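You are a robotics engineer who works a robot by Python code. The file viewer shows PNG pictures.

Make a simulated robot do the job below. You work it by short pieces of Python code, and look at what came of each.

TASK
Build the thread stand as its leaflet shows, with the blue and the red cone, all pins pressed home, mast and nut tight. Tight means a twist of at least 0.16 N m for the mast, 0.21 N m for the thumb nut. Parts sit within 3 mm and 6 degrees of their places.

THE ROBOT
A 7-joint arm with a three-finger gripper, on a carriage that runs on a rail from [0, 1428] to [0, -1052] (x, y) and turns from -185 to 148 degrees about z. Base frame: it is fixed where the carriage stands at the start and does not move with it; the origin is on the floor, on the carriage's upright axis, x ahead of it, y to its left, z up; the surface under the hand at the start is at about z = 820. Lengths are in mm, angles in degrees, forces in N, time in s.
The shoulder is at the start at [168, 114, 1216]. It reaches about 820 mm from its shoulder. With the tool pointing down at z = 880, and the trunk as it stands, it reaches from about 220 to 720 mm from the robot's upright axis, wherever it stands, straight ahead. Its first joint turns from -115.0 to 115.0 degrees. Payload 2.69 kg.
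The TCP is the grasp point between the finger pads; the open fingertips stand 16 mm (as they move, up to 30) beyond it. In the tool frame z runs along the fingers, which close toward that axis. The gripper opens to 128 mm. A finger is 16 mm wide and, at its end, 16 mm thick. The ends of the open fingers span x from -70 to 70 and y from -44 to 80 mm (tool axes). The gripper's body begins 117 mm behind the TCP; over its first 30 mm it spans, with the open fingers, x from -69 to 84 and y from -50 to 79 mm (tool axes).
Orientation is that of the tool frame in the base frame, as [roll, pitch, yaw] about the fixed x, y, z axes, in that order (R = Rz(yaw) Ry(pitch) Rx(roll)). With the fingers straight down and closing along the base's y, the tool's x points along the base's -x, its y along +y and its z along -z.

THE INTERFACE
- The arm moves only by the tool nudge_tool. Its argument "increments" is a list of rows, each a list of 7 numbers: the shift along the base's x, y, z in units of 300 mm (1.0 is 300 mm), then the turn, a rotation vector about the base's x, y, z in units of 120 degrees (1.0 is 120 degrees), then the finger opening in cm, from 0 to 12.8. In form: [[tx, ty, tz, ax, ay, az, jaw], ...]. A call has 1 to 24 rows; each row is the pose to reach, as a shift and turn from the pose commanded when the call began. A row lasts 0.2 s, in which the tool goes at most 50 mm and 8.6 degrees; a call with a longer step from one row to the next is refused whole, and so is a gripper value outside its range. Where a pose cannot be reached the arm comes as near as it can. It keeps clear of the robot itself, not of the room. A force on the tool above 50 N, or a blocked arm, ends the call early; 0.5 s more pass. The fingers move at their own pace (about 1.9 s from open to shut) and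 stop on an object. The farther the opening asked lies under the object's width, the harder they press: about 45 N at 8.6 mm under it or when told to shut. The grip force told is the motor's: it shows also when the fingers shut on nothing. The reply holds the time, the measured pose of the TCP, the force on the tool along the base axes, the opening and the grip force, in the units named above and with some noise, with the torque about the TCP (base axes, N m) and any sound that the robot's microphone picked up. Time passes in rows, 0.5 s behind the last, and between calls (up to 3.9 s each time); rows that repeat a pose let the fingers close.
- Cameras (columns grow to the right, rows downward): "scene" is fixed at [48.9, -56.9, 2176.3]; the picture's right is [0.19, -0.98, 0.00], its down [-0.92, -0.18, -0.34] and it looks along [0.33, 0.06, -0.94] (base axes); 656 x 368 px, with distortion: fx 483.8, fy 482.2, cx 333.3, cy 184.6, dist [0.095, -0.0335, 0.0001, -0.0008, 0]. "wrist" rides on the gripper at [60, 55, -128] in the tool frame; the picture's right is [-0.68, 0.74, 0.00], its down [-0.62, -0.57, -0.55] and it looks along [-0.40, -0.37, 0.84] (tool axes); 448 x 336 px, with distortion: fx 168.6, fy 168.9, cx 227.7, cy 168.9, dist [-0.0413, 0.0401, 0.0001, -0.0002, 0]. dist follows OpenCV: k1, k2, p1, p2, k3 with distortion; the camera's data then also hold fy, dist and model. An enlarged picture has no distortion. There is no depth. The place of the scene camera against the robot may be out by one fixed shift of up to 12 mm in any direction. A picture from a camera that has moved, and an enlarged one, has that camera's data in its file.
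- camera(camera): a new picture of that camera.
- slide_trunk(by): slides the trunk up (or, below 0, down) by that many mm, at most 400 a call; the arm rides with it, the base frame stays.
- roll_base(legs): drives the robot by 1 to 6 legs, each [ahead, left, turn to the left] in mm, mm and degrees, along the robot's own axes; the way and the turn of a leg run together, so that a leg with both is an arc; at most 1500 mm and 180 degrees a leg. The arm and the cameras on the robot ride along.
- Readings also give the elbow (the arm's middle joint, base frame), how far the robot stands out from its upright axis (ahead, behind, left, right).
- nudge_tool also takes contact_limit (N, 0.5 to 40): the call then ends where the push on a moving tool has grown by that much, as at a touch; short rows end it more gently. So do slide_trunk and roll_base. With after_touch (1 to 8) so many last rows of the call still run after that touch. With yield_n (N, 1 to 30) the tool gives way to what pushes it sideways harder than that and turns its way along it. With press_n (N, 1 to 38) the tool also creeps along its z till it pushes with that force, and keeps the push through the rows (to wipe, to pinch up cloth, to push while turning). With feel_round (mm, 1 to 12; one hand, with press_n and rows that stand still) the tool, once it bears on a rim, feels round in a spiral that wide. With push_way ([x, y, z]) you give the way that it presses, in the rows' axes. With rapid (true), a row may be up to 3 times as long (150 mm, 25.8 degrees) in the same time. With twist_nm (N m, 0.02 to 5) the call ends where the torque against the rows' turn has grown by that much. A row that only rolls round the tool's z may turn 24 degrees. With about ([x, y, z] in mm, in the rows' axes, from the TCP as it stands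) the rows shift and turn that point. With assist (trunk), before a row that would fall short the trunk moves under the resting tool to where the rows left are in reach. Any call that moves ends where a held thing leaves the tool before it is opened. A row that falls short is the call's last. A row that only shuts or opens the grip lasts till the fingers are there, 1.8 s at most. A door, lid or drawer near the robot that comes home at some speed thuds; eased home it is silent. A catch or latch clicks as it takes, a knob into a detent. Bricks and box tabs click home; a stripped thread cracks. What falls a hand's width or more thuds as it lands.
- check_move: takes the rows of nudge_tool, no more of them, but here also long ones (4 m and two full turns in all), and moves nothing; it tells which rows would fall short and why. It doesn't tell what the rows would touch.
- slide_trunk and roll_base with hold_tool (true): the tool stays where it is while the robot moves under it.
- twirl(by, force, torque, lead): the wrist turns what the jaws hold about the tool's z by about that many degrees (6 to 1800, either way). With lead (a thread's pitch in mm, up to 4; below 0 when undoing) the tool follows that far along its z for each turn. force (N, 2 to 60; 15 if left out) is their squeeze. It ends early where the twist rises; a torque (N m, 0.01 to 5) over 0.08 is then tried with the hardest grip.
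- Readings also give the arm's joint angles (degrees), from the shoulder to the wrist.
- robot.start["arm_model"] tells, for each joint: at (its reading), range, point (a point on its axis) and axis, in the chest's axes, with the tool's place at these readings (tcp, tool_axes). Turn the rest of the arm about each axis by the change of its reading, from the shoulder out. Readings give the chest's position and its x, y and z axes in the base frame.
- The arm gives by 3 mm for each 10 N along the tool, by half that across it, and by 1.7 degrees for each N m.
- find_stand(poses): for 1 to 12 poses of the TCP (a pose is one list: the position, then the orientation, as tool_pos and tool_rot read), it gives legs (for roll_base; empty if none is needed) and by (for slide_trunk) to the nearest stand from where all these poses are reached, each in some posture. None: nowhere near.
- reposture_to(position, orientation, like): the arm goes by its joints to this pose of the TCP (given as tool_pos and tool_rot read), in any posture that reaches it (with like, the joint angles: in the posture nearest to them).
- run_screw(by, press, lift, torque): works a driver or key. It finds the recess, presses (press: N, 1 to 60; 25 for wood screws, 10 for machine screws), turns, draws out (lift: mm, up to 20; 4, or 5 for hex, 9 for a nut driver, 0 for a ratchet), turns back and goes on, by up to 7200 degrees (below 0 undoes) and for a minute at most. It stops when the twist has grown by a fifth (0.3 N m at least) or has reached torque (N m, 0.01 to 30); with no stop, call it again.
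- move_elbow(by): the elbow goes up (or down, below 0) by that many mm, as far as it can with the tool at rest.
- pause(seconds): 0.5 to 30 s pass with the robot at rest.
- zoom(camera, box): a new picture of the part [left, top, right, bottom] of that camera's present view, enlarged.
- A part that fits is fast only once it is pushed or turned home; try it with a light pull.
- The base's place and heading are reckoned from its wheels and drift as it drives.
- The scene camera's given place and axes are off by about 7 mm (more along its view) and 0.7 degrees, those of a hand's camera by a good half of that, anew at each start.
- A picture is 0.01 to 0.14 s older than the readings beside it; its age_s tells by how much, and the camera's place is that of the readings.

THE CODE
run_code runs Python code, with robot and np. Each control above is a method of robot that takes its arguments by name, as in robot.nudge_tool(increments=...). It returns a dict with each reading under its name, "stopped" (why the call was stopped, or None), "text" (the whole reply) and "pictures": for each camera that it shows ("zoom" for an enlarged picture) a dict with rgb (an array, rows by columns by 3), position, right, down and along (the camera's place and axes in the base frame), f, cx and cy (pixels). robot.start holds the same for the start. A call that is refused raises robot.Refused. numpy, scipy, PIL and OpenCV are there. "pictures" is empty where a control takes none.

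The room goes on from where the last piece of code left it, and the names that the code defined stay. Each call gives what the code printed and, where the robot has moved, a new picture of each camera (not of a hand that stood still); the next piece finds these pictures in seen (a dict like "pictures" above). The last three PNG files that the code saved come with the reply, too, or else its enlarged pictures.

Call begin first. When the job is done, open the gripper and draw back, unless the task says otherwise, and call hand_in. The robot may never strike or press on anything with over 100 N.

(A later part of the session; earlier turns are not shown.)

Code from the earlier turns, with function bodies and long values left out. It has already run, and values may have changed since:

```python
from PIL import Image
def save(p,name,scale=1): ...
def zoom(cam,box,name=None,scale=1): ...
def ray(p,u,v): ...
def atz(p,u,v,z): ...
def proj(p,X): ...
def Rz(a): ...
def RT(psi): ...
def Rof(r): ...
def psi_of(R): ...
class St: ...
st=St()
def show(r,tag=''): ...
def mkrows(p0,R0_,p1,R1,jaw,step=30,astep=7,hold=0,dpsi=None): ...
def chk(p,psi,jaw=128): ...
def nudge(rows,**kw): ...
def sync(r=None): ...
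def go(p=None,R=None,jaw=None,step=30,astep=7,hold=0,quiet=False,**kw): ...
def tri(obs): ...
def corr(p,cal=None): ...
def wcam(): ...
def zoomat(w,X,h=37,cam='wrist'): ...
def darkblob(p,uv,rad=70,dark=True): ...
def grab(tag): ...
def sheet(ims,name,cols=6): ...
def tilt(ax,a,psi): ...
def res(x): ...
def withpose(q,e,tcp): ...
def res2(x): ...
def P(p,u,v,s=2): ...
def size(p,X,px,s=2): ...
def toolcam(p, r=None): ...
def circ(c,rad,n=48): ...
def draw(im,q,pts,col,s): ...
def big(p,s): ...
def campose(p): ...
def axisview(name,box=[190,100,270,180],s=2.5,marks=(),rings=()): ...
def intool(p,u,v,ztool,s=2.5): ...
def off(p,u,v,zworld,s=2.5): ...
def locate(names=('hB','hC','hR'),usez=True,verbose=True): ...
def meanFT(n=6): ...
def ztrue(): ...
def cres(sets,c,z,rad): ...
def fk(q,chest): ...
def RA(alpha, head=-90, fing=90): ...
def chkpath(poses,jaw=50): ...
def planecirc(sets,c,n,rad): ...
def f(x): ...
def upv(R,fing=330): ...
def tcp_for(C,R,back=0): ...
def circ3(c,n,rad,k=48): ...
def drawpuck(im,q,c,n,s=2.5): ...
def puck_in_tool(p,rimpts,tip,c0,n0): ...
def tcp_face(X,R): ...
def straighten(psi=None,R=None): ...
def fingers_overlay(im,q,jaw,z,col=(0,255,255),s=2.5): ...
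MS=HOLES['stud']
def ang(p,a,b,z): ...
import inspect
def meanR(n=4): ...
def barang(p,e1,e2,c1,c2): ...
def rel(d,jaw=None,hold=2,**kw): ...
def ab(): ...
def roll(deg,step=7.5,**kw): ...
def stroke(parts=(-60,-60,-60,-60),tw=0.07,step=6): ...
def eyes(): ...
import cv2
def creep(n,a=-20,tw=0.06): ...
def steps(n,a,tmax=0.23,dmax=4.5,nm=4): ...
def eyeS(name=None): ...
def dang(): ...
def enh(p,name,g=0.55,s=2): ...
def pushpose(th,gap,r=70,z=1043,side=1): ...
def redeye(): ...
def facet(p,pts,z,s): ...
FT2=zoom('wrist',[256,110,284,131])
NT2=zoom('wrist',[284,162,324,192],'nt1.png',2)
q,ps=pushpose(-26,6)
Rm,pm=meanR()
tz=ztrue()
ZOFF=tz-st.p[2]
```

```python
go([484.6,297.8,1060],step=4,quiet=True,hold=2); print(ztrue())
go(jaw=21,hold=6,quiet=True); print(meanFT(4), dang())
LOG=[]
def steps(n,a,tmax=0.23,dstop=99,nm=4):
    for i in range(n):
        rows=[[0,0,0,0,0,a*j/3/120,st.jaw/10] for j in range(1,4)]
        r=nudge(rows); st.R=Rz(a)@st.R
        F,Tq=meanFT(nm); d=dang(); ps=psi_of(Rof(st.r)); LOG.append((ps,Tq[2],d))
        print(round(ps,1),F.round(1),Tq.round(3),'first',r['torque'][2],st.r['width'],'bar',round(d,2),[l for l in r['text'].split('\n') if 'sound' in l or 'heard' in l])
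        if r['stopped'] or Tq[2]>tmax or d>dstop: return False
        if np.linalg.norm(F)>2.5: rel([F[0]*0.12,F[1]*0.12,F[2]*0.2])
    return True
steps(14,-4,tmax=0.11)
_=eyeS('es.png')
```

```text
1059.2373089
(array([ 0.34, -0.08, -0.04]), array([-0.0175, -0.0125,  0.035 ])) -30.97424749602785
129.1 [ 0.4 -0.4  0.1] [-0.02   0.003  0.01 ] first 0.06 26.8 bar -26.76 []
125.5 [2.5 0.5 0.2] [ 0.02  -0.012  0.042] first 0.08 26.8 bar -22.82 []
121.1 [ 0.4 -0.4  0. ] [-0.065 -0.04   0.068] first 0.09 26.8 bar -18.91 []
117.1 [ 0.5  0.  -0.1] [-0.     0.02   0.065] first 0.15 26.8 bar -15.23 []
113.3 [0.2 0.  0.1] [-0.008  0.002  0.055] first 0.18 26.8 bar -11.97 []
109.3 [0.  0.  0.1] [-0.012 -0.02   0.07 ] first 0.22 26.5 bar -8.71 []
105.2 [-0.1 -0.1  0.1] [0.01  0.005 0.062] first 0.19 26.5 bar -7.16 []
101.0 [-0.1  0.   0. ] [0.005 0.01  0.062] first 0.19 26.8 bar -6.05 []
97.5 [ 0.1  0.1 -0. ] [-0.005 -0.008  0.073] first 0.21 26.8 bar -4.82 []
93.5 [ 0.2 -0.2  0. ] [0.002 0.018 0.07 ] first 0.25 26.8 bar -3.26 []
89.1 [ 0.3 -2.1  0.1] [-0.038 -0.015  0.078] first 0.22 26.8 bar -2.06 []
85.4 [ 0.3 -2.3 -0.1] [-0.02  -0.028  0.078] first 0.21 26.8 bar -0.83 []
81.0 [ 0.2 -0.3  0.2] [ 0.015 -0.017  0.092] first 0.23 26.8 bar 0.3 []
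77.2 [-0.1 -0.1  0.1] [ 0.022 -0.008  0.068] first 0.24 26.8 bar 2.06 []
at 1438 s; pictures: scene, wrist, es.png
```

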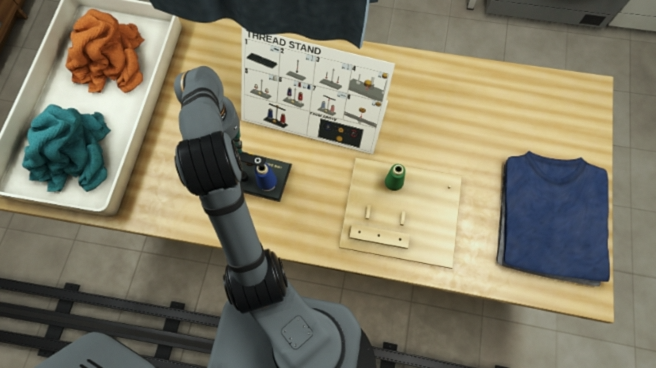

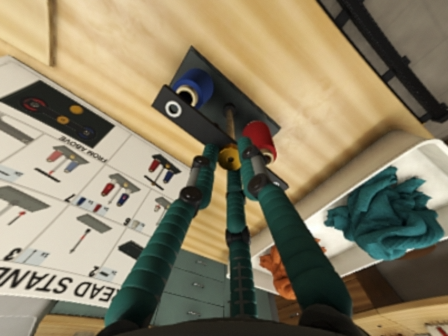

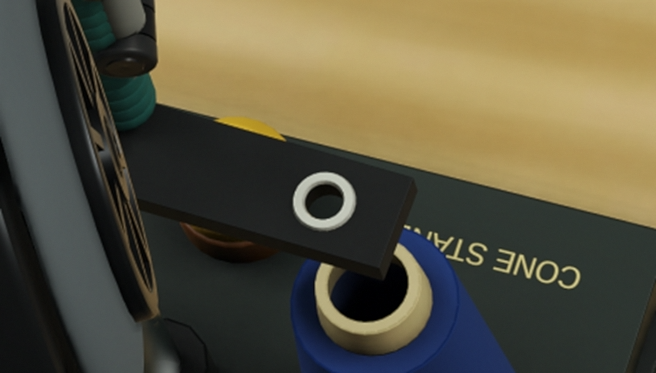

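```python
SC=axisview('na.png',box=[200,125,260,175],rings=[(18.4,13.75)])
go(jaw=0,hold=5); print(meanFT(4),dang())
def tiny(n,a=-0.4,tmax=0.25,nm=4):
    for i in range(n):
        r=nudge([[0,0,0,0,0,a/120,st.jaw/10]]); st.R=Rz(a)@st.R
        T=[r['torque'][2]]
        for k in range(nm):
            rr=robot.pause(seconds=.5); T.append(rr['torque'][2])
        st.r=rr
        print(round(psi_of(Rof(st.r)),1),T,round(np.mean(T[1:]),3),rr['ft_force'],rr['width'],rr['grasp_force'],'bar',round(dang(),2))
        if np.mean(T[1:])>tmax: break
tiny(5)
SD=axisview('nb.png',box=[200,125,260,175],rings=[(18.4,13.75)])
```

```text
t 1439.8 pos [ 484.9  297.3 1059.7] psi 77.3 zax [-0.001, 0.004, -1.0] F [0.2, -0.1, 0.1] T [-0.03, -0.02, 0.02] w 26.6 gf 44.1 stop None
   | mean force: [-0.15, -0.11, -0.08]
   | joints allow a turn about the tool's z of: [250.0, -110.0]
(array([-0.05  , -0.0475, -0.1325]), array([-0.0325,  0.0025,  0.04  ])) 2.055188525119079
76.9 [0.21, 0.09, 0.04, 0.09, 0.04] 0.065 [0.8, -0.3, 0.1] 26.6 43.9 bar 2.18
76.6 [0.23, 0.11, 0.08, 0.09, 0.07] 0.088 [-0.6, 0.0, 0.5] 26.6 43.5 bar 2.27
76.1 [0.14, 0.08, 0.08, 0.04, 0.04] 0.06 [0.7, -2.7, 0.2] 26.6 44.3 bar 2.54
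75.8 [0.16, 0.11, 0.08, 0.06, 0.06] 0.078 [-0.4, -0.2, 0.4] 26.6 43.4 bar 2.64
75.4 [0.25, 0.13, 0.07, 0.11, 0.06] 0.092 [-0.2, -1.8, -0.6] 26.6 43.1 bar 2.73
at 1454 s; pictures: scene, wrist, na.png, nb.png
```

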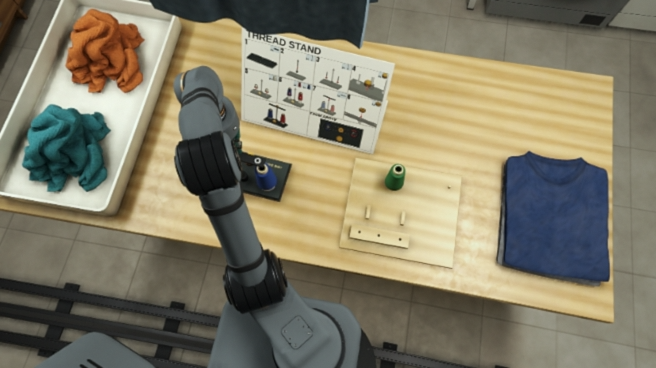

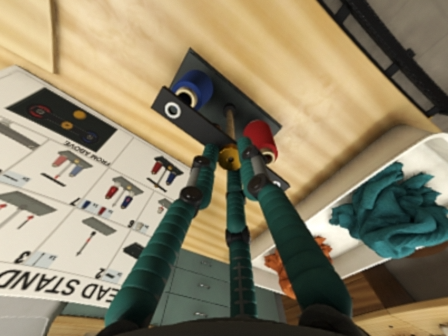

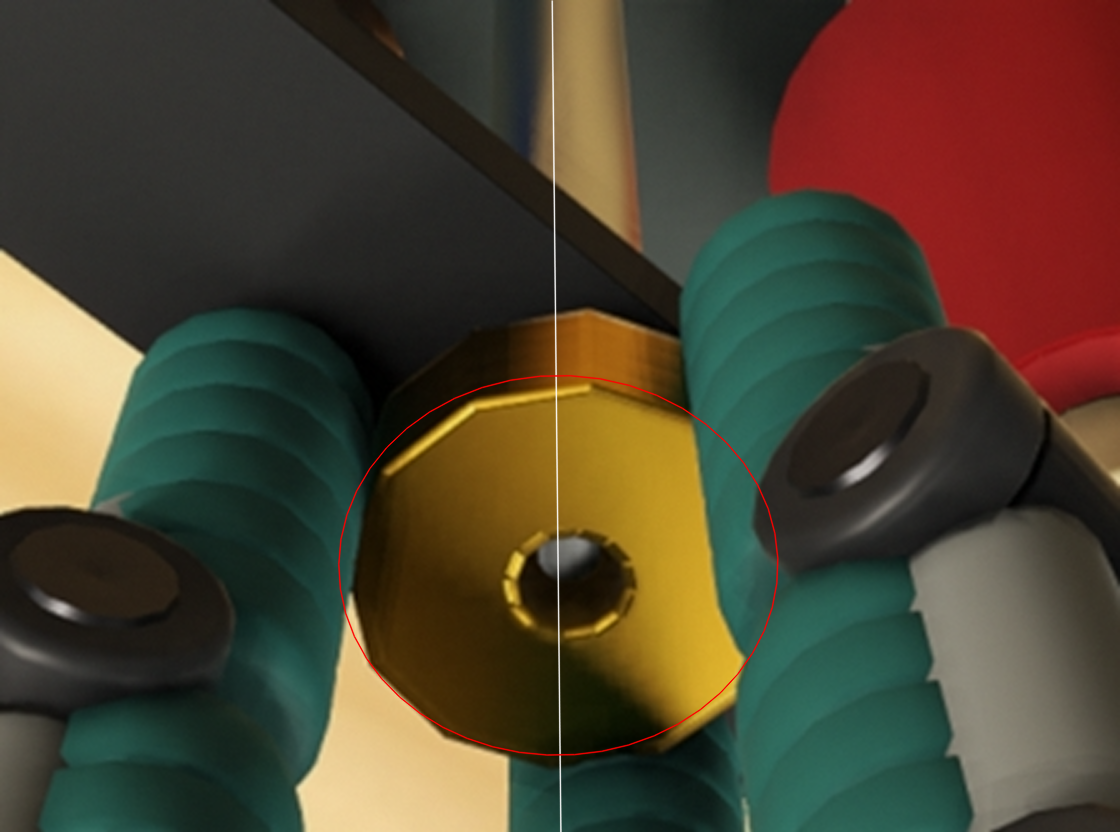

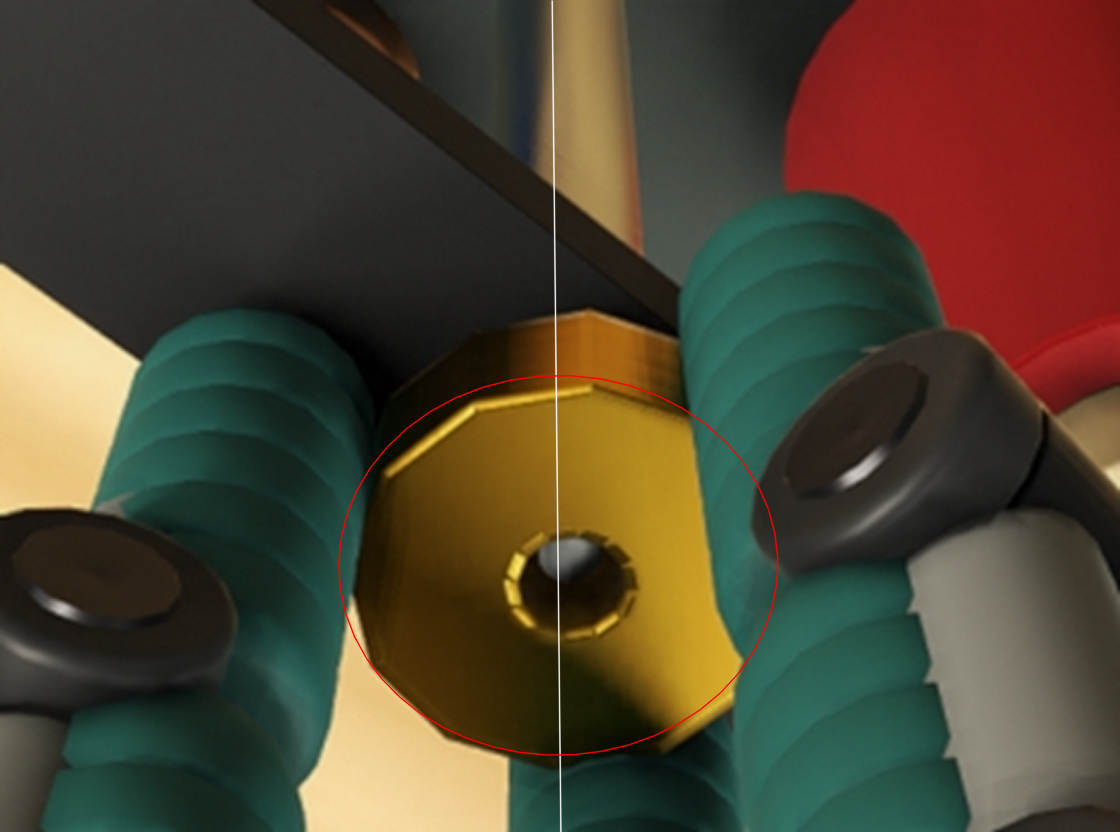

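```python
def steps2(n,a,tstat=0.14,tkin=0.36,nm=5,nr=3):
    for i in range(n):
        rows=[[0,0,0,0,0,a*j/nr/120,st.jaw/10] for j in range(1,nr+1)]
        r=nudge(rows); st.R=Rz(a)@st.R
        T=[r['torque'][2]]; Fs=[]; txt=r['text']
        for k in range(nm):
            rr=robot.pause(seconds=.5); T.append(rr['torque'][2]); Fs.append(rr['ft_force']); txt+=rr['text']
        st.r=rr; F=np.mean(Fs,0); d=dang(); ts=np.mean(T[-3:])
        LOG.append((psi_of(Rof(rr)),ts,d))
        print(round(psi_of(Rof(rr)),1),T,round(ts,3),F.round(1),rr['width'],'bar',round(d,2),[l for l in txt.split('\n') if any(k in l for k in('sound','heard','crack','click'))])
        if r['stopped'] or ts>tstat or T[0]>tkin: return False
        if np.linalg.norm(F)>2.5: rel([F[0]*0.12,F[1]*0.12,F[2]*0.2])
    return True
steps2(14,-3)
_=eyeS('es.png')
```

```text
72.3 [0.18, 0.09, 0.08, 0.08, 0.08, 0.08] 0.08 [ 0.3 -0.3  0.1] 26.6 bar 3.36 []
69.1 [0.2, 0.09, 0.07, 0.06, 0.08, 0.09] 0.077 [ 0.3 -0.3 -0.2] 26.6 bar 4.01 []
66.3 [0.24, 0.14, 0.06, 0.08, 0.08, 0.04] 0.067 [0.1 0.5 0.2] 26.6 bar 4.82 []
63.1 [0.2, 0.09, 0.09, 0.09, 0.08, 0.07] 0.08 [ 0.8 -2.3 -0.1] 26.6 bar 5.97 []
60.4 [0.28, 0.1, 0.08, 0.03, 0.12, 0.09] 0.08 [ 0.5 -0.7 -0. ] 26.6 bar 6.9 []
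57.1 [0.25, 0.13, 0.07, 0.08, 0.08, 0.06] 0.073 [-0.  -2.6  0. ] 26.6 bar 8.93 []
54.4 [0.32, 0.15, 0.11, 0.04, 0.11, 0.08] 0.077 [-0.3  0.  -0.2] 26.6 bar 10.67 []
51.6 [0.37, 0.12, 0.08, 0.08, 0.02, 0.05] 0.05 [-0.  -0.2  0.3] 26.6 bar 12.66 []
at 1482 s; pictures: scene, wrist, es.png
```

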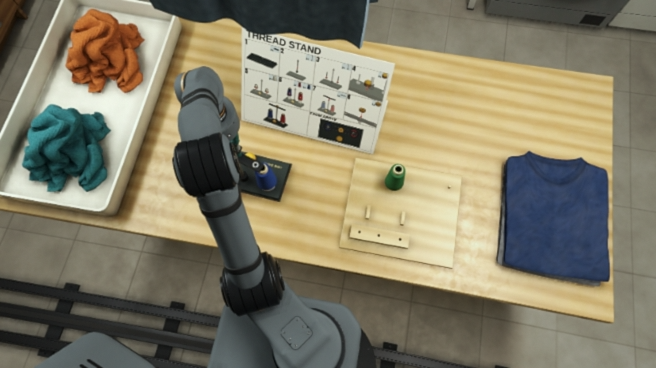

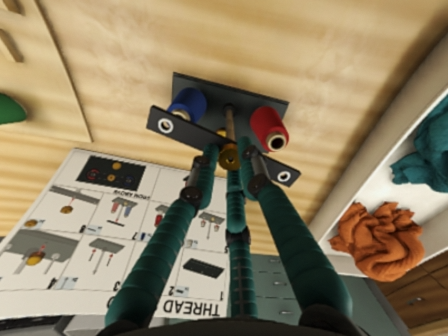

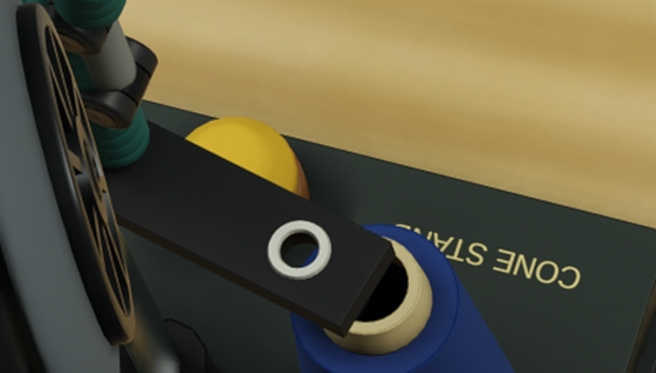

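```python
SE=axisview('nb.png',box=[200,125,260,175],rings=[(18.4,13.75)])
FT3=zoom('wrist',[218,98,244,118]); enh(FT3,'ft1.png')
print(st.r['text'])
```

```text
time: 1481.9
tool_pos: [484.2, 296.6, 1059.7]
tool_rot: [180.0, 0.3, -128.4]
ft_force: [-1.0, -0.9, 1.1]
mean force: [-0.53, -0.04, 0.16]
torque: [0.01, -0.02, 0.05]
width: 26.6
grasp_force: 43.6
joint angles: [-53.6, 27.2, 26.8, 98.7, -16.9, 63.5, -42.2]
elbow: [295.5, 201.9, 1445.9]
trunk travel left (down, up): [-823.0, 167.0]
robot x, y, heading: [0.1, 3.9, 0.4]
stands out: [556.0, 219.0, 1636.0, 1265.0]
chest position: [-1.4, 3.2, 1206.6]
chest axes: [[1.0, 0.0029, 0.0], [-0.0029, 1.0, 0.0], [0.0, 0.0, 1.0]]
at 1482 s; pictures: nb.png, ft1.png
```

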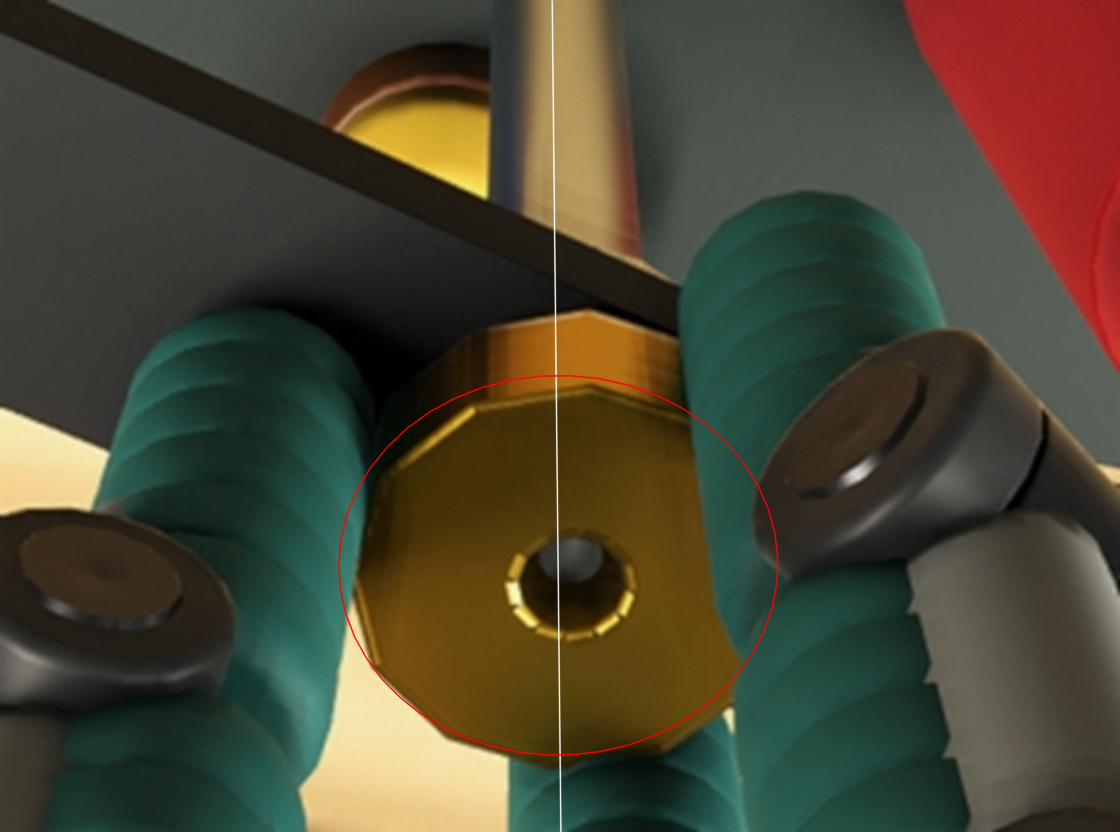

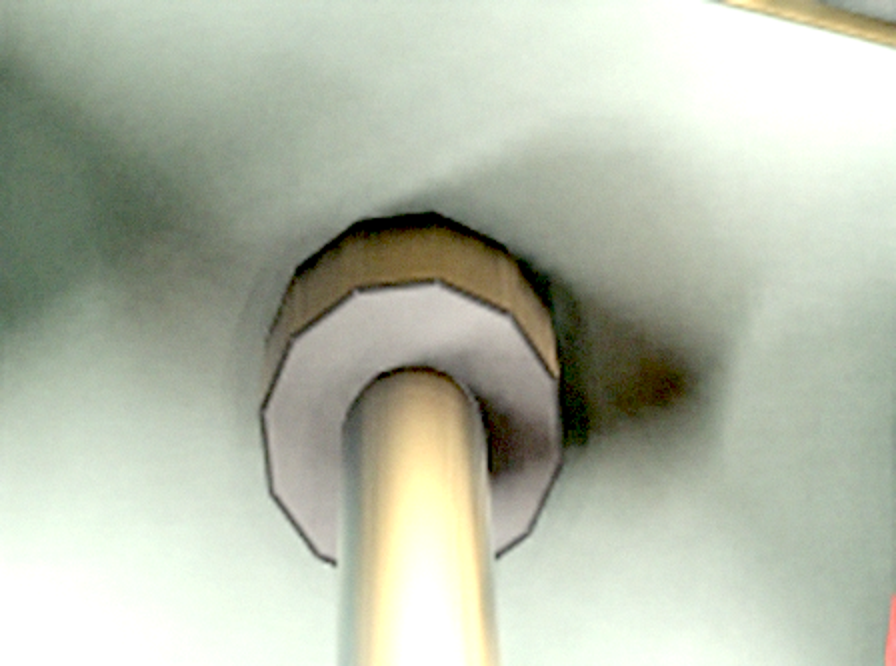

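```python
print('foot now',facet(FT3,[(318,555),(272,494),(263,413),(291,339),(357,291),(439,282),(511,314),(557,380),(561,463),(530,535)],862,2))
print(dang())
for k in range(3):
    print(meanFT(6))
```

```text
foot now (np.float64(0.16), array([29.8,  0.6, 29.9,  0.8,  0.6, 29.7,  0.4,  0.5, 29.4, 29.8]), array([487.1, 298.8]), np.float64(12.86))
12.657487933042189
(array([-0.0467,  0.0183, -0.1517]), array([ 0.005 , -0.005 ,  0.0883]))
(array([-0.0283, -0.0067,  0.0867]), array([-0.0033, -0.0117,  0.08  ]))
(array([ 0.13  ,  0.0733, -0.1033]), array([ 0.    , -0.005 ,  0.0967]))
at 1491 s; pictures: scene, wrist, 1849_zoom.png
```

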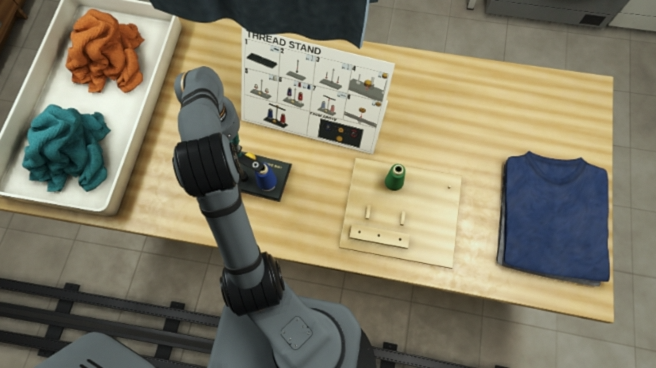

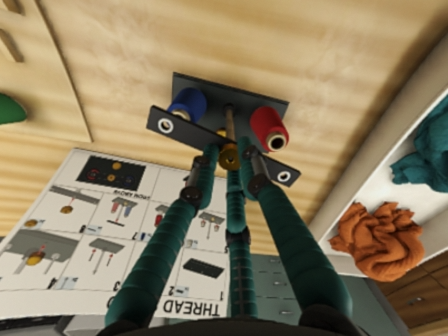

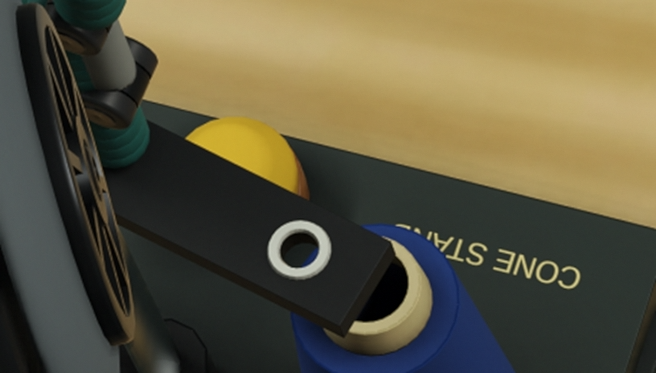

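```python
def slow(n,a=-2.4,tstat=0.225,tkin=0.36,nm=8,nr=24):
    for i in range(n):
        rows=[[0,0,0,0,0,a*j/nr/120,st.jaw/10] for j in range(1,nr+1)]
        r=nudge(rows); st.R=Rz(a)@st.R
        T=[r['torque'][2]]; Fs=[]; txt=r['text']
        for k in range(nm):
            rr=robot.pause(seconds=.5); T.append(rr['torque'][2]); Fs.append(rr['ft_force']); txt+=rr['text']
        st.r=rr; F=np.mean(Fs,0); d=dang(); ts=np.mean(T[3:])
        LOG.append((psi_of(Rof(rr)),ts,d))
        print(round(psi_of(Rof(rr)),1),T,round(ts,3),F.round(1),rr['width'],'bar',round(d,2),[l for l in txt.split('\n') if any(k in l for k in('sound','heard','crack','click'))])
        if r['stopped'] or ts>tstat or T[0]>tkin: return False
        if np.linalg.norm(F)>2.5: rel([F[0]*0.12,F[1]*0.12,F[2]*0.2])
    return True
slow(5)
FT4=zoom('wrist',[218,98,244,118]); enh(FT4,'ft1.png')
```

```text
48.8 [0.17, 0.12, 0.07, 0.07, 0.06, 0.07, 0.11, 0.07, 0.08] 0.077 [-0.7 -0.2 -0.1] 26.6 bar 13.65 []
46.6 [0.17, 0.12, 0.06, 0.08, 0.11, 0.07, 0.09, 0.13, 0.08] 0.093 [-0.  -0.3 -0.3] 26.6 bar 14.51 []
44.1 [0.19, 0.12, 0.07, 0.08, 0.09, 0.09, 0.09, 0.12, 0.07] 0.09 [-0.3 -0.   0. ] 26.6 bar 15.51 []
41.8 [0.15, 0.12, 0.11, 0.09, 0.08, 0.11, 0.08, 0.09, 0.11] 0.093 [-0.7 -0.1 -0.2] 26.7 bar 16.41 []
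39.4 [0.12, 0.13, 0.16, 0.09, 0.05, 0.07, 0.09, 0.08, 0.07] 0.075 [ 0.1 -0.1  0.2] 26.7 bar 17.53 []
at 1536 s; pictures: scene, wrist, ft1.png
```

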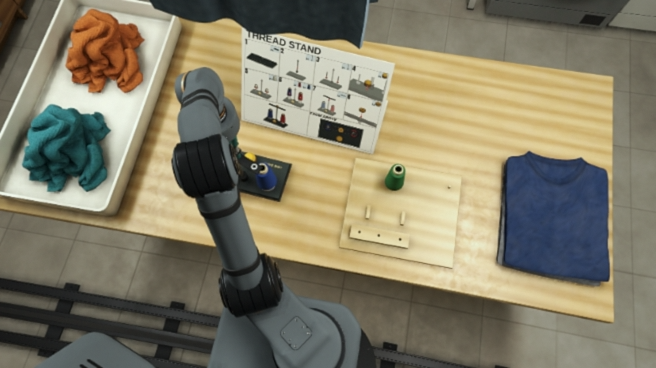

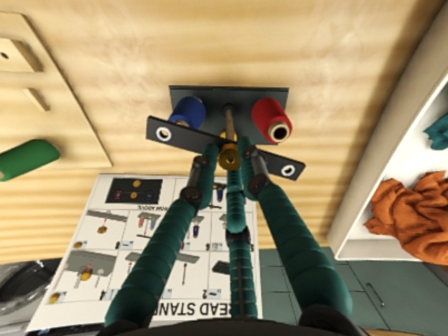

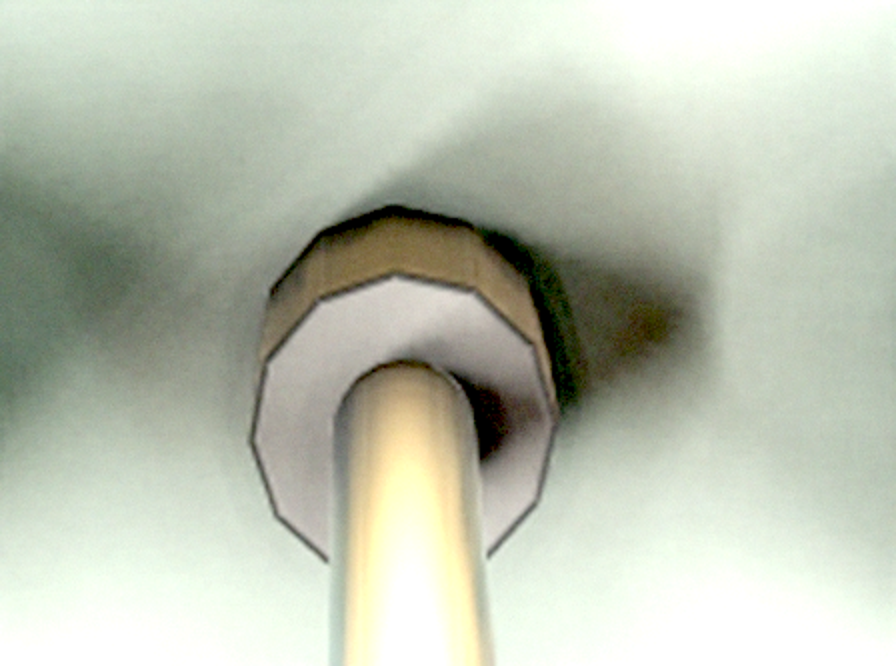

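```python
print('foot now',facet(FT4,[(275,514),(252,441),(264,363),(319,300),(397,274),(475,290),(532,344),(557,419),(540,498)],862,2))
def slow(n,a=-4.8,tstat=0.135,tkin=0.36,nm=7,nr=24,tw=0.26):
    for i in range(n):
        rows=[[0,0,0,0,0,a*j/nr/120,st.jaw/10] for j in range(1,nr+1)]
        r=nudge(rows,twist_nm=tw)
        if r['stopped']: print('stopped',r['stopped']); sync(r)
        else: st.R=Rz(a)@st.R
        T=[r['torque'][2]]; Fs=[]; txt=r['text']
        for k in range(nm):
            rr=robot.pause(seconds=.5); T.append(rr['torque'][2]); Fs.append(rr['ft_force']); txt+=rr['text']
        st.r=rr; F=np.mean(Fs,0); d=dang(); ts=np.mean(T[3:])
        LOG.append((psi_of(Rof(rr)),ts,d))
        print(round(psi_of(Rof(rr)),1),T,round(ts,3),F.round(1),rr['width'],'bar',round(d,2),[l for l in txt.split('\n') if any(k in l for k in('sound','heard','crack','click'))])
        if r['stopped'] or ts>tstat or T[0]>tkin: return False
        if np.linalg.norm(F)>2.5: rel([F[0]*0.12,F[1]*0.12,F[2]*0.2])
    return True
slow(8)
FT5=zoom('wrist',[218,98,244,118]); enh(FT5,'ft1.png')
```

```text
foot now (np.float64(0.45), array([28.9,  0.1,  0.9,  0.2, 29.6,  0.1,  1. ,  1.7,  1.5]), array([486.8, 298.8]), np.float64(12.83))
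34.5 [0.24, 0.13, 0.12, 0.12, 0.08, 0.12, 0.11, 0.12] 0.11 [-2.5 -0.8 -0.1] 26.7 bar 19.1 []
29.8 [0.27, 0.1, 0.09, 0.13, 0.09, 0.06, 0.09, 0.11] 0.096 [ 0.  -0.2  0.1] 26.4 bar 21.16 []
24.9 [0.23, 0.11, 0.09, 0.11, 0.08, 0.13, 0.11, 0.11] 0.108 [0.4 0.1 0.2] 26.4 bar 22.95 []
stopped stopped in row 24: the torque grew by the amount asked; the commanded pose is now the measured one
20.4 [-0.05, -0.01, 0.0, 0.01, -0.04, 0.02, -0.02, 0.03] 0.0 [-0.4 -0.1 -0.2] 26.4 bar 24.75 []
at 1578 s; pictures: scene, wrist, ft1.png
```

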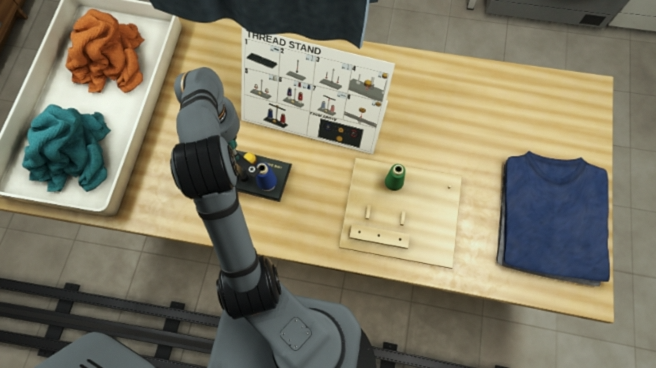

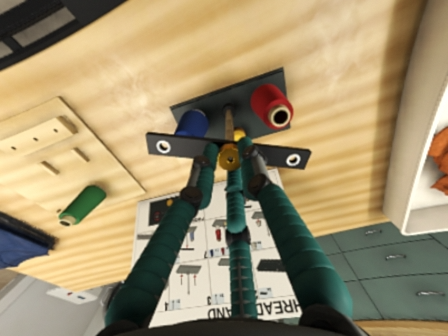

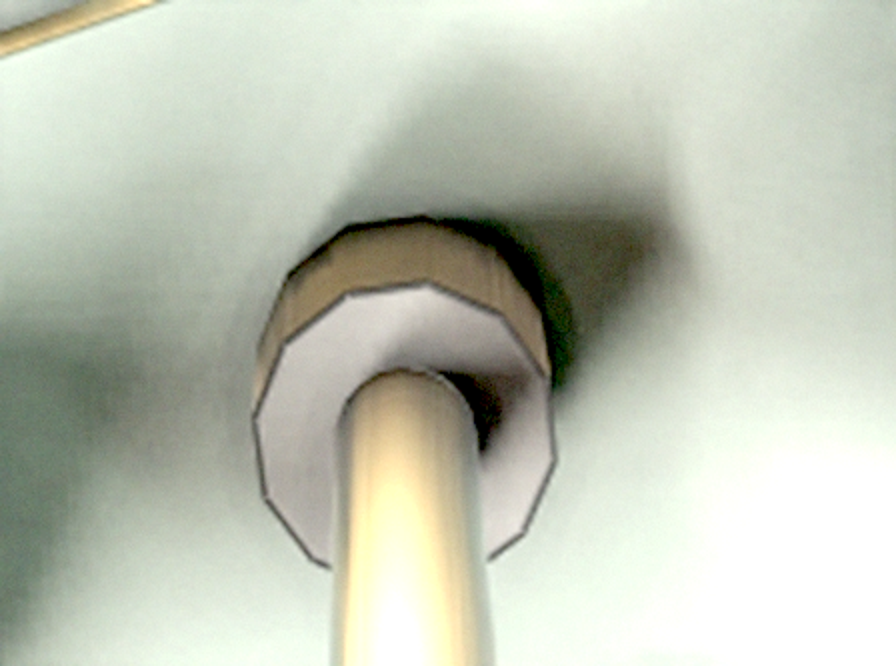

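```python
print('foot now',facet(FT5,[(312,560),(265,496),(256,418),(284,344),(349,295),(428,283),(502,314),(548,381),(555,459),(524,533)],862,2))
go(jaw=36,hold=6,quiet=True)
Rm,pm=meanR(); st.R=Rm; st.p=pm; PSI_G=psi_of(Rm); print(pm,PSI_G)
go([484.6,297.8,1100],R=RT(PSI_G),step=8,quiet=True)
print(chkpath([([398,368,1100],RT(70)),([398,368,944],RT(70))]))
go([398,368,1100],R=70,jaw=8,step=15,hold=3)
go([398,368,1010],step=10,contact_limit=4)
save(wcam(),'w.png',2)
```

```text
foot now (np.float64(0.14), array([29.7, 29.4, 29.8,  0.4,  0. ,  0.1,  0.4,  0.3,  0.9,  0.4]), array([487. , 297.7]), np.float64(12.79))
[ 483.9  296.8 1059.6] 20.400785401752106
every row is in reach
 t 1586.0 pos [ 397.4  367.4 1099.4] psi 70.2 zax [-0.003, -0.004, -1.0] F [0.0, -0.4, 0.0] T [0.0, -0.04, -0.01] w 8.6 gf 0.0 stop None
   | mean force: [-0.42, 0.04, 0.4]
   | joints allow a turn about the tool's z of: [230.0, -130.0]
 t 1590.0 pos [ 399.7  369.3 1010. ] psi 70.2 zax [-0.003, -0.004, -1.0] F [-0.5, -1.1, 0.9] T [0.02, 0.0, 0.0] w 8.6 gf 0.1 stop None
   | joints allow a turn about the tool's z of: [230.0, -140.0]
at 1590 s; pictures: scene, wrist, w.png
```

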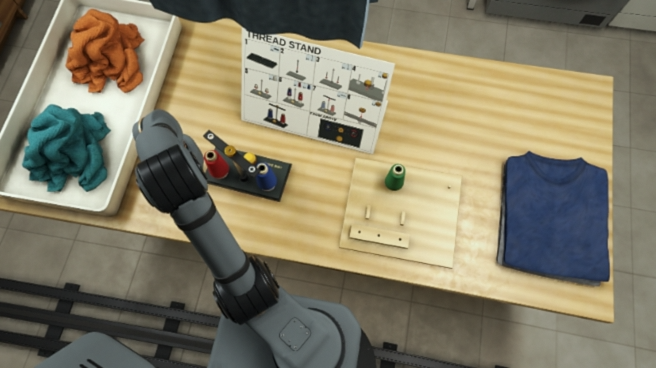

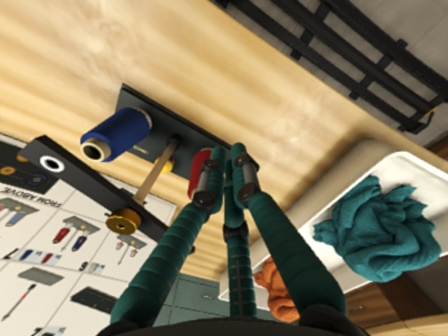

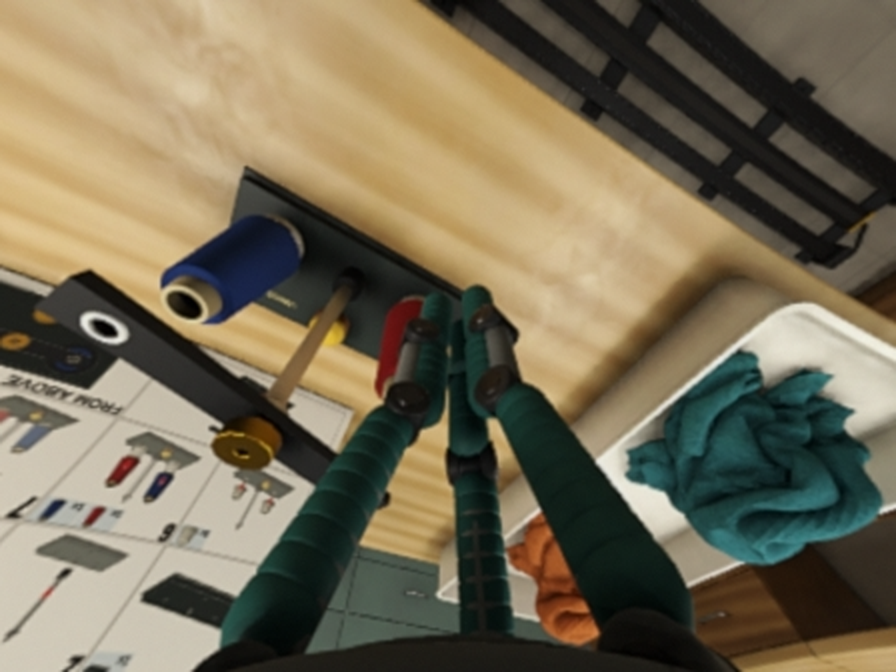

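```python
go([396,368,948],step=6,contact_limit=4)
w=wcam(); save(w,'w.png',2)
SV=zoomat('wrist',[486.4,297.8,1028],30) if False else None
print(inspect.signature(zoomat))
```

```text
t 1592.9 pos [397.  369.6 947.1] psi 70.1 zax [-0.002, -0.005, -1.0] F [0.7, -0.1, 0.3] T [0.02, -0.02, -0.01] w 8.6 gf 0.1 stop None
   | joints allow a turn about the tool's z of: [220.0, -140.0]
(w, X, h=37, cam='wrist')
at 1593 s; pictures: scene, wrist, w.png
```

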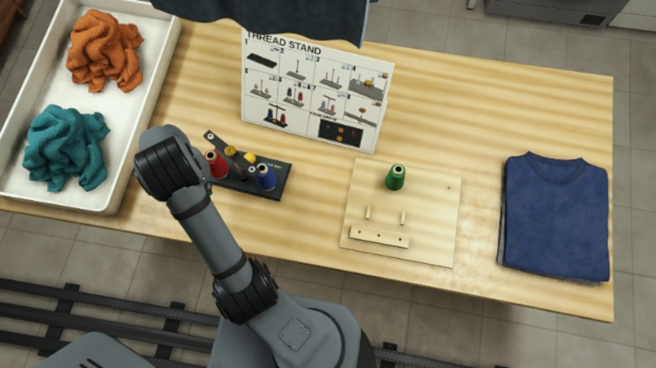

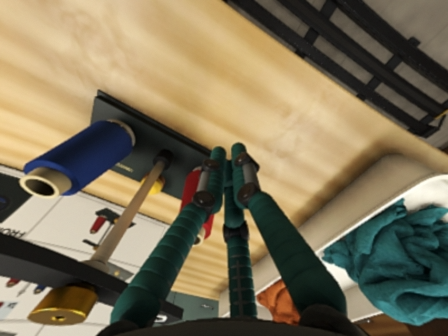

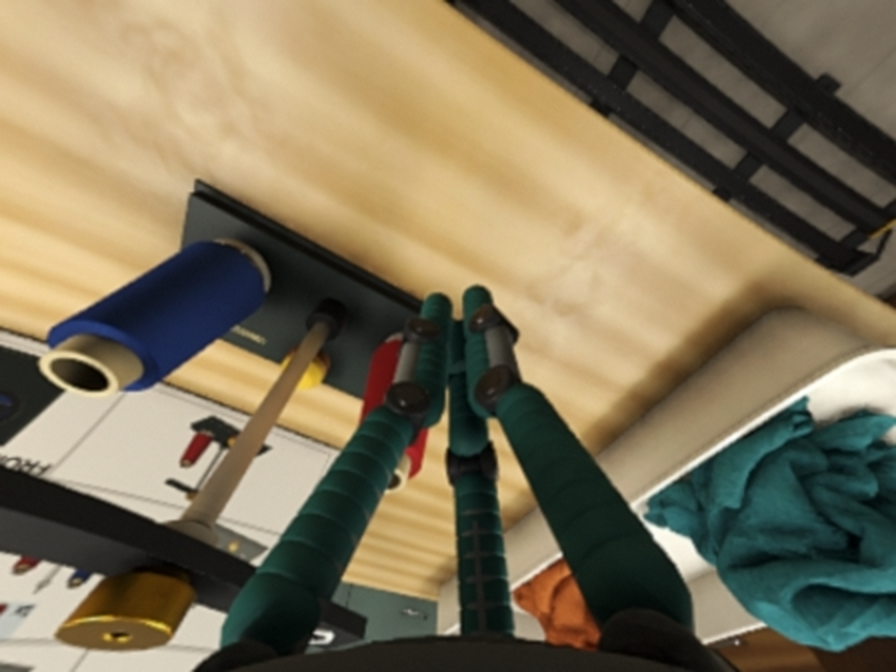

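```python
SV=zoom('wrist',[18,245,135,333])
def reproj(p,X,f=3000,W=1000,H=800,gain=1.0,g=0.6):
    c=np.array(p['position'],float); a=np.array(X,float)-c; a/=np.linalg.norm(a)
    rt=np.cross(a,[0,0,1.]); rt/=np.linalg.norm(rt); dn=np.cross(a,rt)
    u,v=np.meshgrid(np.arange(W)-W/2,np.arange(H)-H/2)
    D=a+u[...,None]/f*rt+v[...,None]/f*dn
    z=D@np.array(p['along']); mx=p['cx']+p['f']*(D@np.array(p['right']))/z; my=p['cy']+p['f']*(D@np.array(p['down']))/z
    im=cv2.remap(p['rgb'],mx.astype(np.float32),my.astype(np.float32),cv2.INTER_CUBIC)
    im=(np.clip(im/255*gain,0,1)**g*255).astype(np.uint8)
    q=dict(position=c,right=rt,down=dn,along=a,f=f,cx=W/2,cy=H/2,rgb=im)
    return q
q=reproj(SV,[486.4,297.8,1028]); Image.fromarray(q['rgb']).save('sv.png'); print(q['position'],q['along'])
save(SV,'sv0.png',2)
```

```text
[ 327.8  331.2 1074.2] [ 0.9411 -0.1982 -0.2741]
at 1593 s; pictures: sv.png, sv0.png
```

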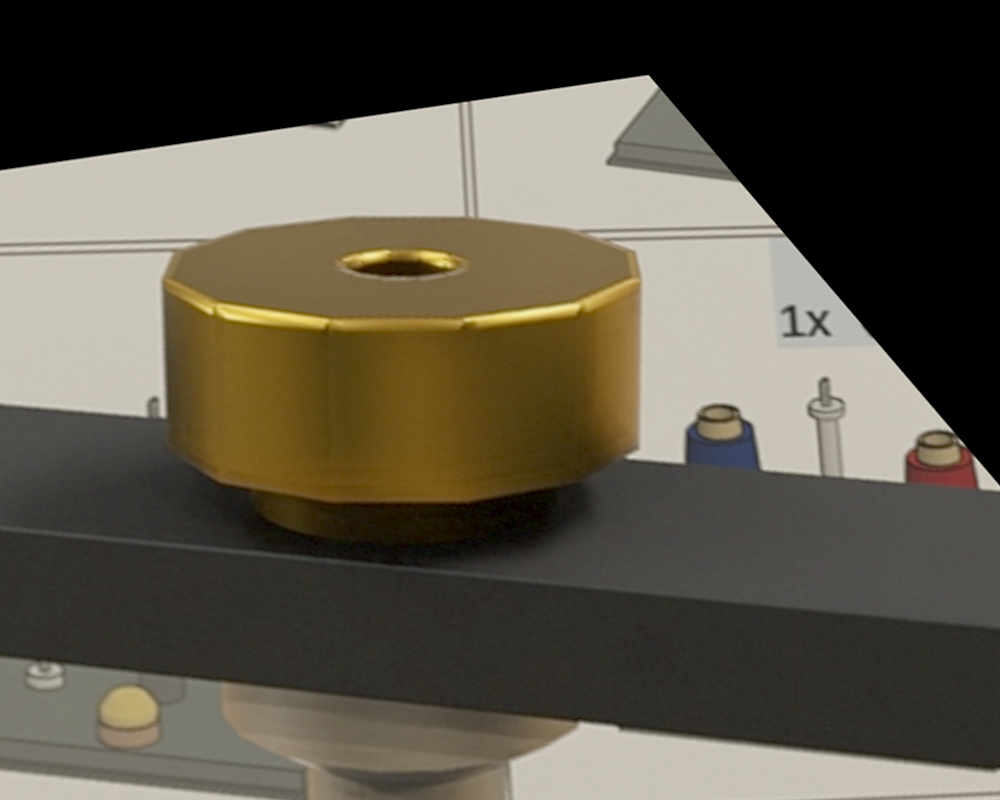

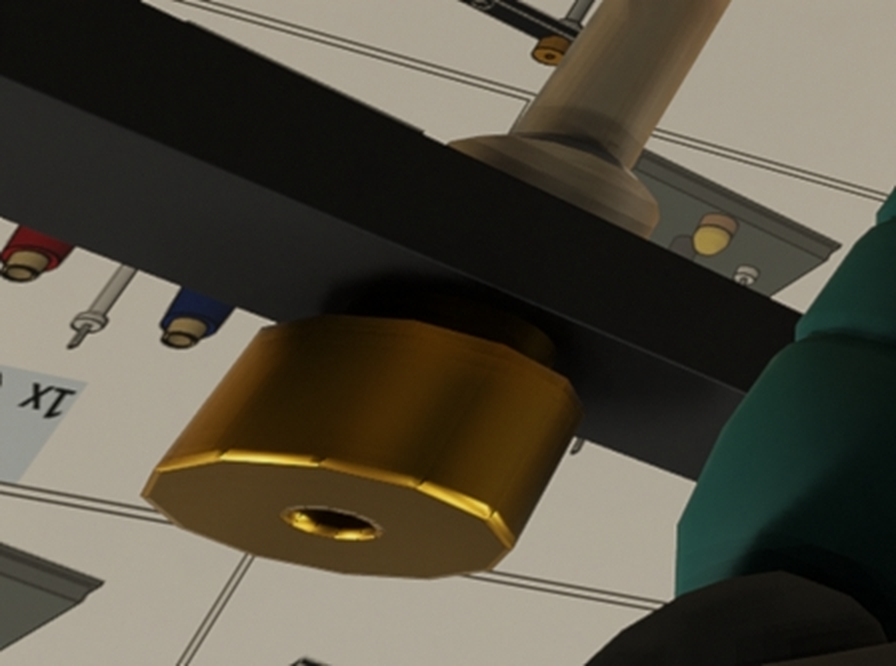

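```python
go([396,368,1100],step=12,quiet=True)
go([484.6,297.8,1100],R=140.4,jaw=36,step=15,hold=3,quiet=True)
Rm,pm=meanR(); print(pm,Rm[:,2],psi_of(Rm))
st.R=Rm; go([484.6,297.8,1078],R=140.4,step=6,quiet=True)
Rm,pm=meanR(); print(pm,Rm[:,2],psi_of(Rm))
tz=ztrue(); ZOFF=tz-st.p[2]; print(tz,ZOFF,dang())
SC=axisview('na.png',box=[200,120,260,170],rings=[(tz-1041,13.75)])
```

```text
[ 485.425  299.    1098.375] [-0.0027  0.0022 -1.    ] 140.5
[ 485.975  297.7   1077.6  ] [-0.0027  0.0022 -1.    ] 140.5
1076.70289913 -1.2971008699998947 nan
at 1604 s; pictures: scene, wrist, na.png
```

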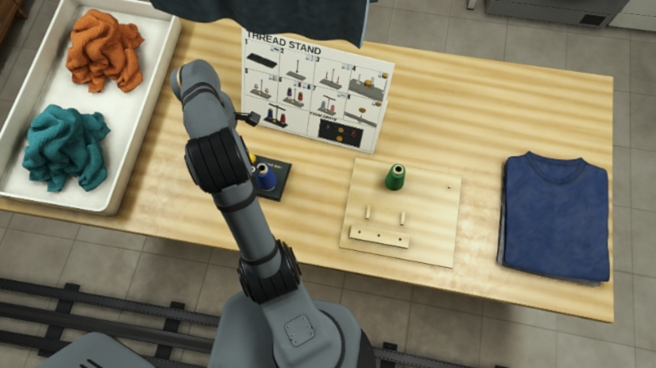

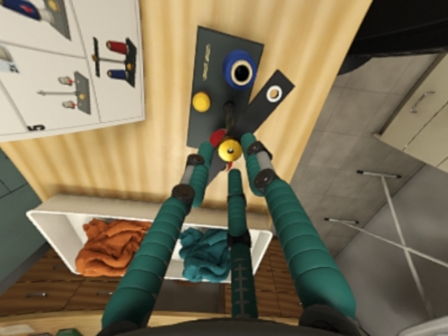

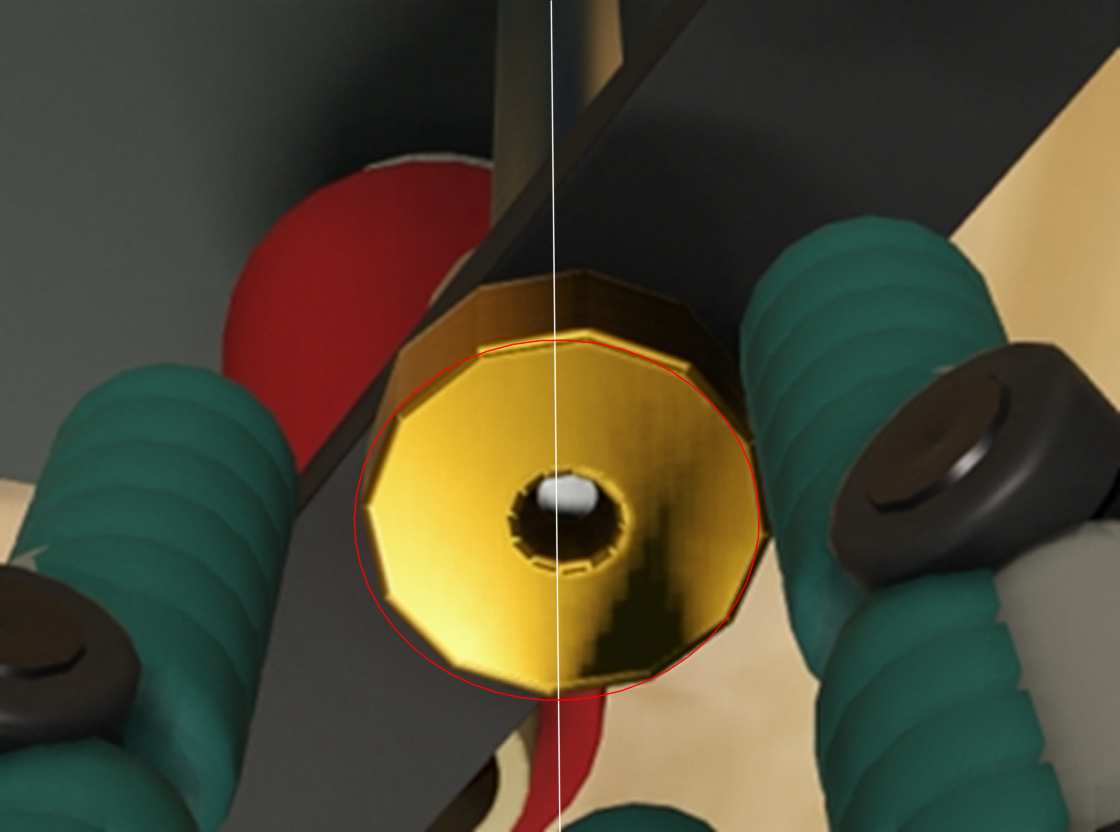

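```python
go([484.1,297.5,1060],step=4,quiet=True,hold=2); print(ztrue())
go(jaw=21,hold=6,quiet=True); go(jaw=0,hold=3,quiet=True); print(meanFT(4))
def weyes():
    p=zoom('wrist',[120,60,340,225]); rgb=p['rgb'].astype(int)
    m=((rgb.min(2)>130)&(rgb.max(2)-rgb.min(2)<30)).astype(np.uint8)
    n,lab,stats,cen=cv2.connectedComponentsWithStats(m); out=[]
    for i in range(1,n):
        x,y,w,h,a=stats[i]
        if a<40 or a>900 or not(0.6<w/h<1.8) or a>0.75*w*h: continue
        X=atz(corr(p),x+(w-1)/2,y+(h-1)/2,1027.8); d=X[:2]-MS[:2]
        if 68<np.linalg.norm(d)<76: out.append(round(float((np.degrees(np.arctan2(d[0],d[1]))-4.15+20)%180-20),1))
    return out
print(weyes())
def slow(n,a=-4.2,tstat=0.15,tkin=0.37,nm=8,nr=24):
    for i in range(n):
        rows=[[0,0,0,0,0,a*j/nr/120,st.jaw/10] for j in range(1,nr+1)]
        r=nudge(rows)
        if r['stopped']: print('stopped',r['stopped']); sync(r)
        else: st.R=Rz(a)@st.R
        T=[r['torque'][2]]; Fs=[]; txt=r['text']
        for k in range(nm):
            rr=robot.pause(seconds=.5); T.append(rr['torque'][2]); Fs.append(rr['ft_force']); txt+=rr['text']
        st.r=rr; F=np.mean(Fs,0); ts=np.mean(T[3:])
        LOG.append((psi_of(Rof(rr)),ts,T[0]))
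        print(round(psi_of(Rof(rr)),1),T[:3],round(ts,3),F.round(1),rr['width'],'bar',weyes(),[l for l in txt.split('\n') if any(k in l for k in('sound','heard','crack','click'))])
        if r['stopped'] or ts>tstat or T[0]>tkin: return False
        if np.linalg.norm(F)>2.5: rel([F[0]*0.12,F[1]*0.12,F[2]*0.2])
    return True
slow(14)
FT5=zoom('wrist',[218,98,244,118]); enh(FT5,'ft1.png')
```

```text
1057.5528928100002
(array([-0.1675, -2.7675,  0.0725]), array([-0.035 ,  0.0125,  0.02  ]))
[24.4]
136.3 [0.32, 0.16, 0.13] 0.105 [-0.  -0.2 -0. ] 26.0 bar [27.1] []
132.2 [0.27, 0.13, 0.08] 0.112 [ 0.  -0.8 -0.1] 26.0 bar [28.1] []
128.0 [0.25, 0.18, 0.15] 0.105 [-2.1 -1.7 -0.1] 26.0 bar [29.6] []
123.8 [0.24, 0.13, 0.13] 0.112 [-0.7 -0.3 -0.4] 26.0 bar [31.5] []
119.6 [0.32, 0.15, 0.13] 0.115 [-0.8 -0.5 -0.1] 26.0 bar [32.2] []
115.4 [0.3, 0.2, 0.13] 0.14 [-1.1 -0.5 -0.3] 26.0 bar [33.5, 30.9] []
111.3 [0.28, 0.18, 0.14] 0.115 [-1.2 -1.2 -3.1] 26.0 bar [35.5, 32.9] []
107.2 [0.21, 0.22, 0.17] 0.12 [-1.  -0.8 -0.1] 26.0 bar [37.0, 35.6] []
102.8 [0.36, 0.22, 0.16] 0.13 [-0.6 -0.2 -0.2] 26.0 bar [37.2, 38.7] []
98.7 [0.29, 0.24, 0.16] 0.12 [-0.8 -0.7 -0.1] 26.0 bar [40.3, 38.5] []
94.3 [0.32, 0.21, 0.13] 0.152 [-0.9 -0.2  0.2] 26.5 bar [41.4, 41.6] []
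at 1711 s; pictures: scene, wrist, ft1.png
```

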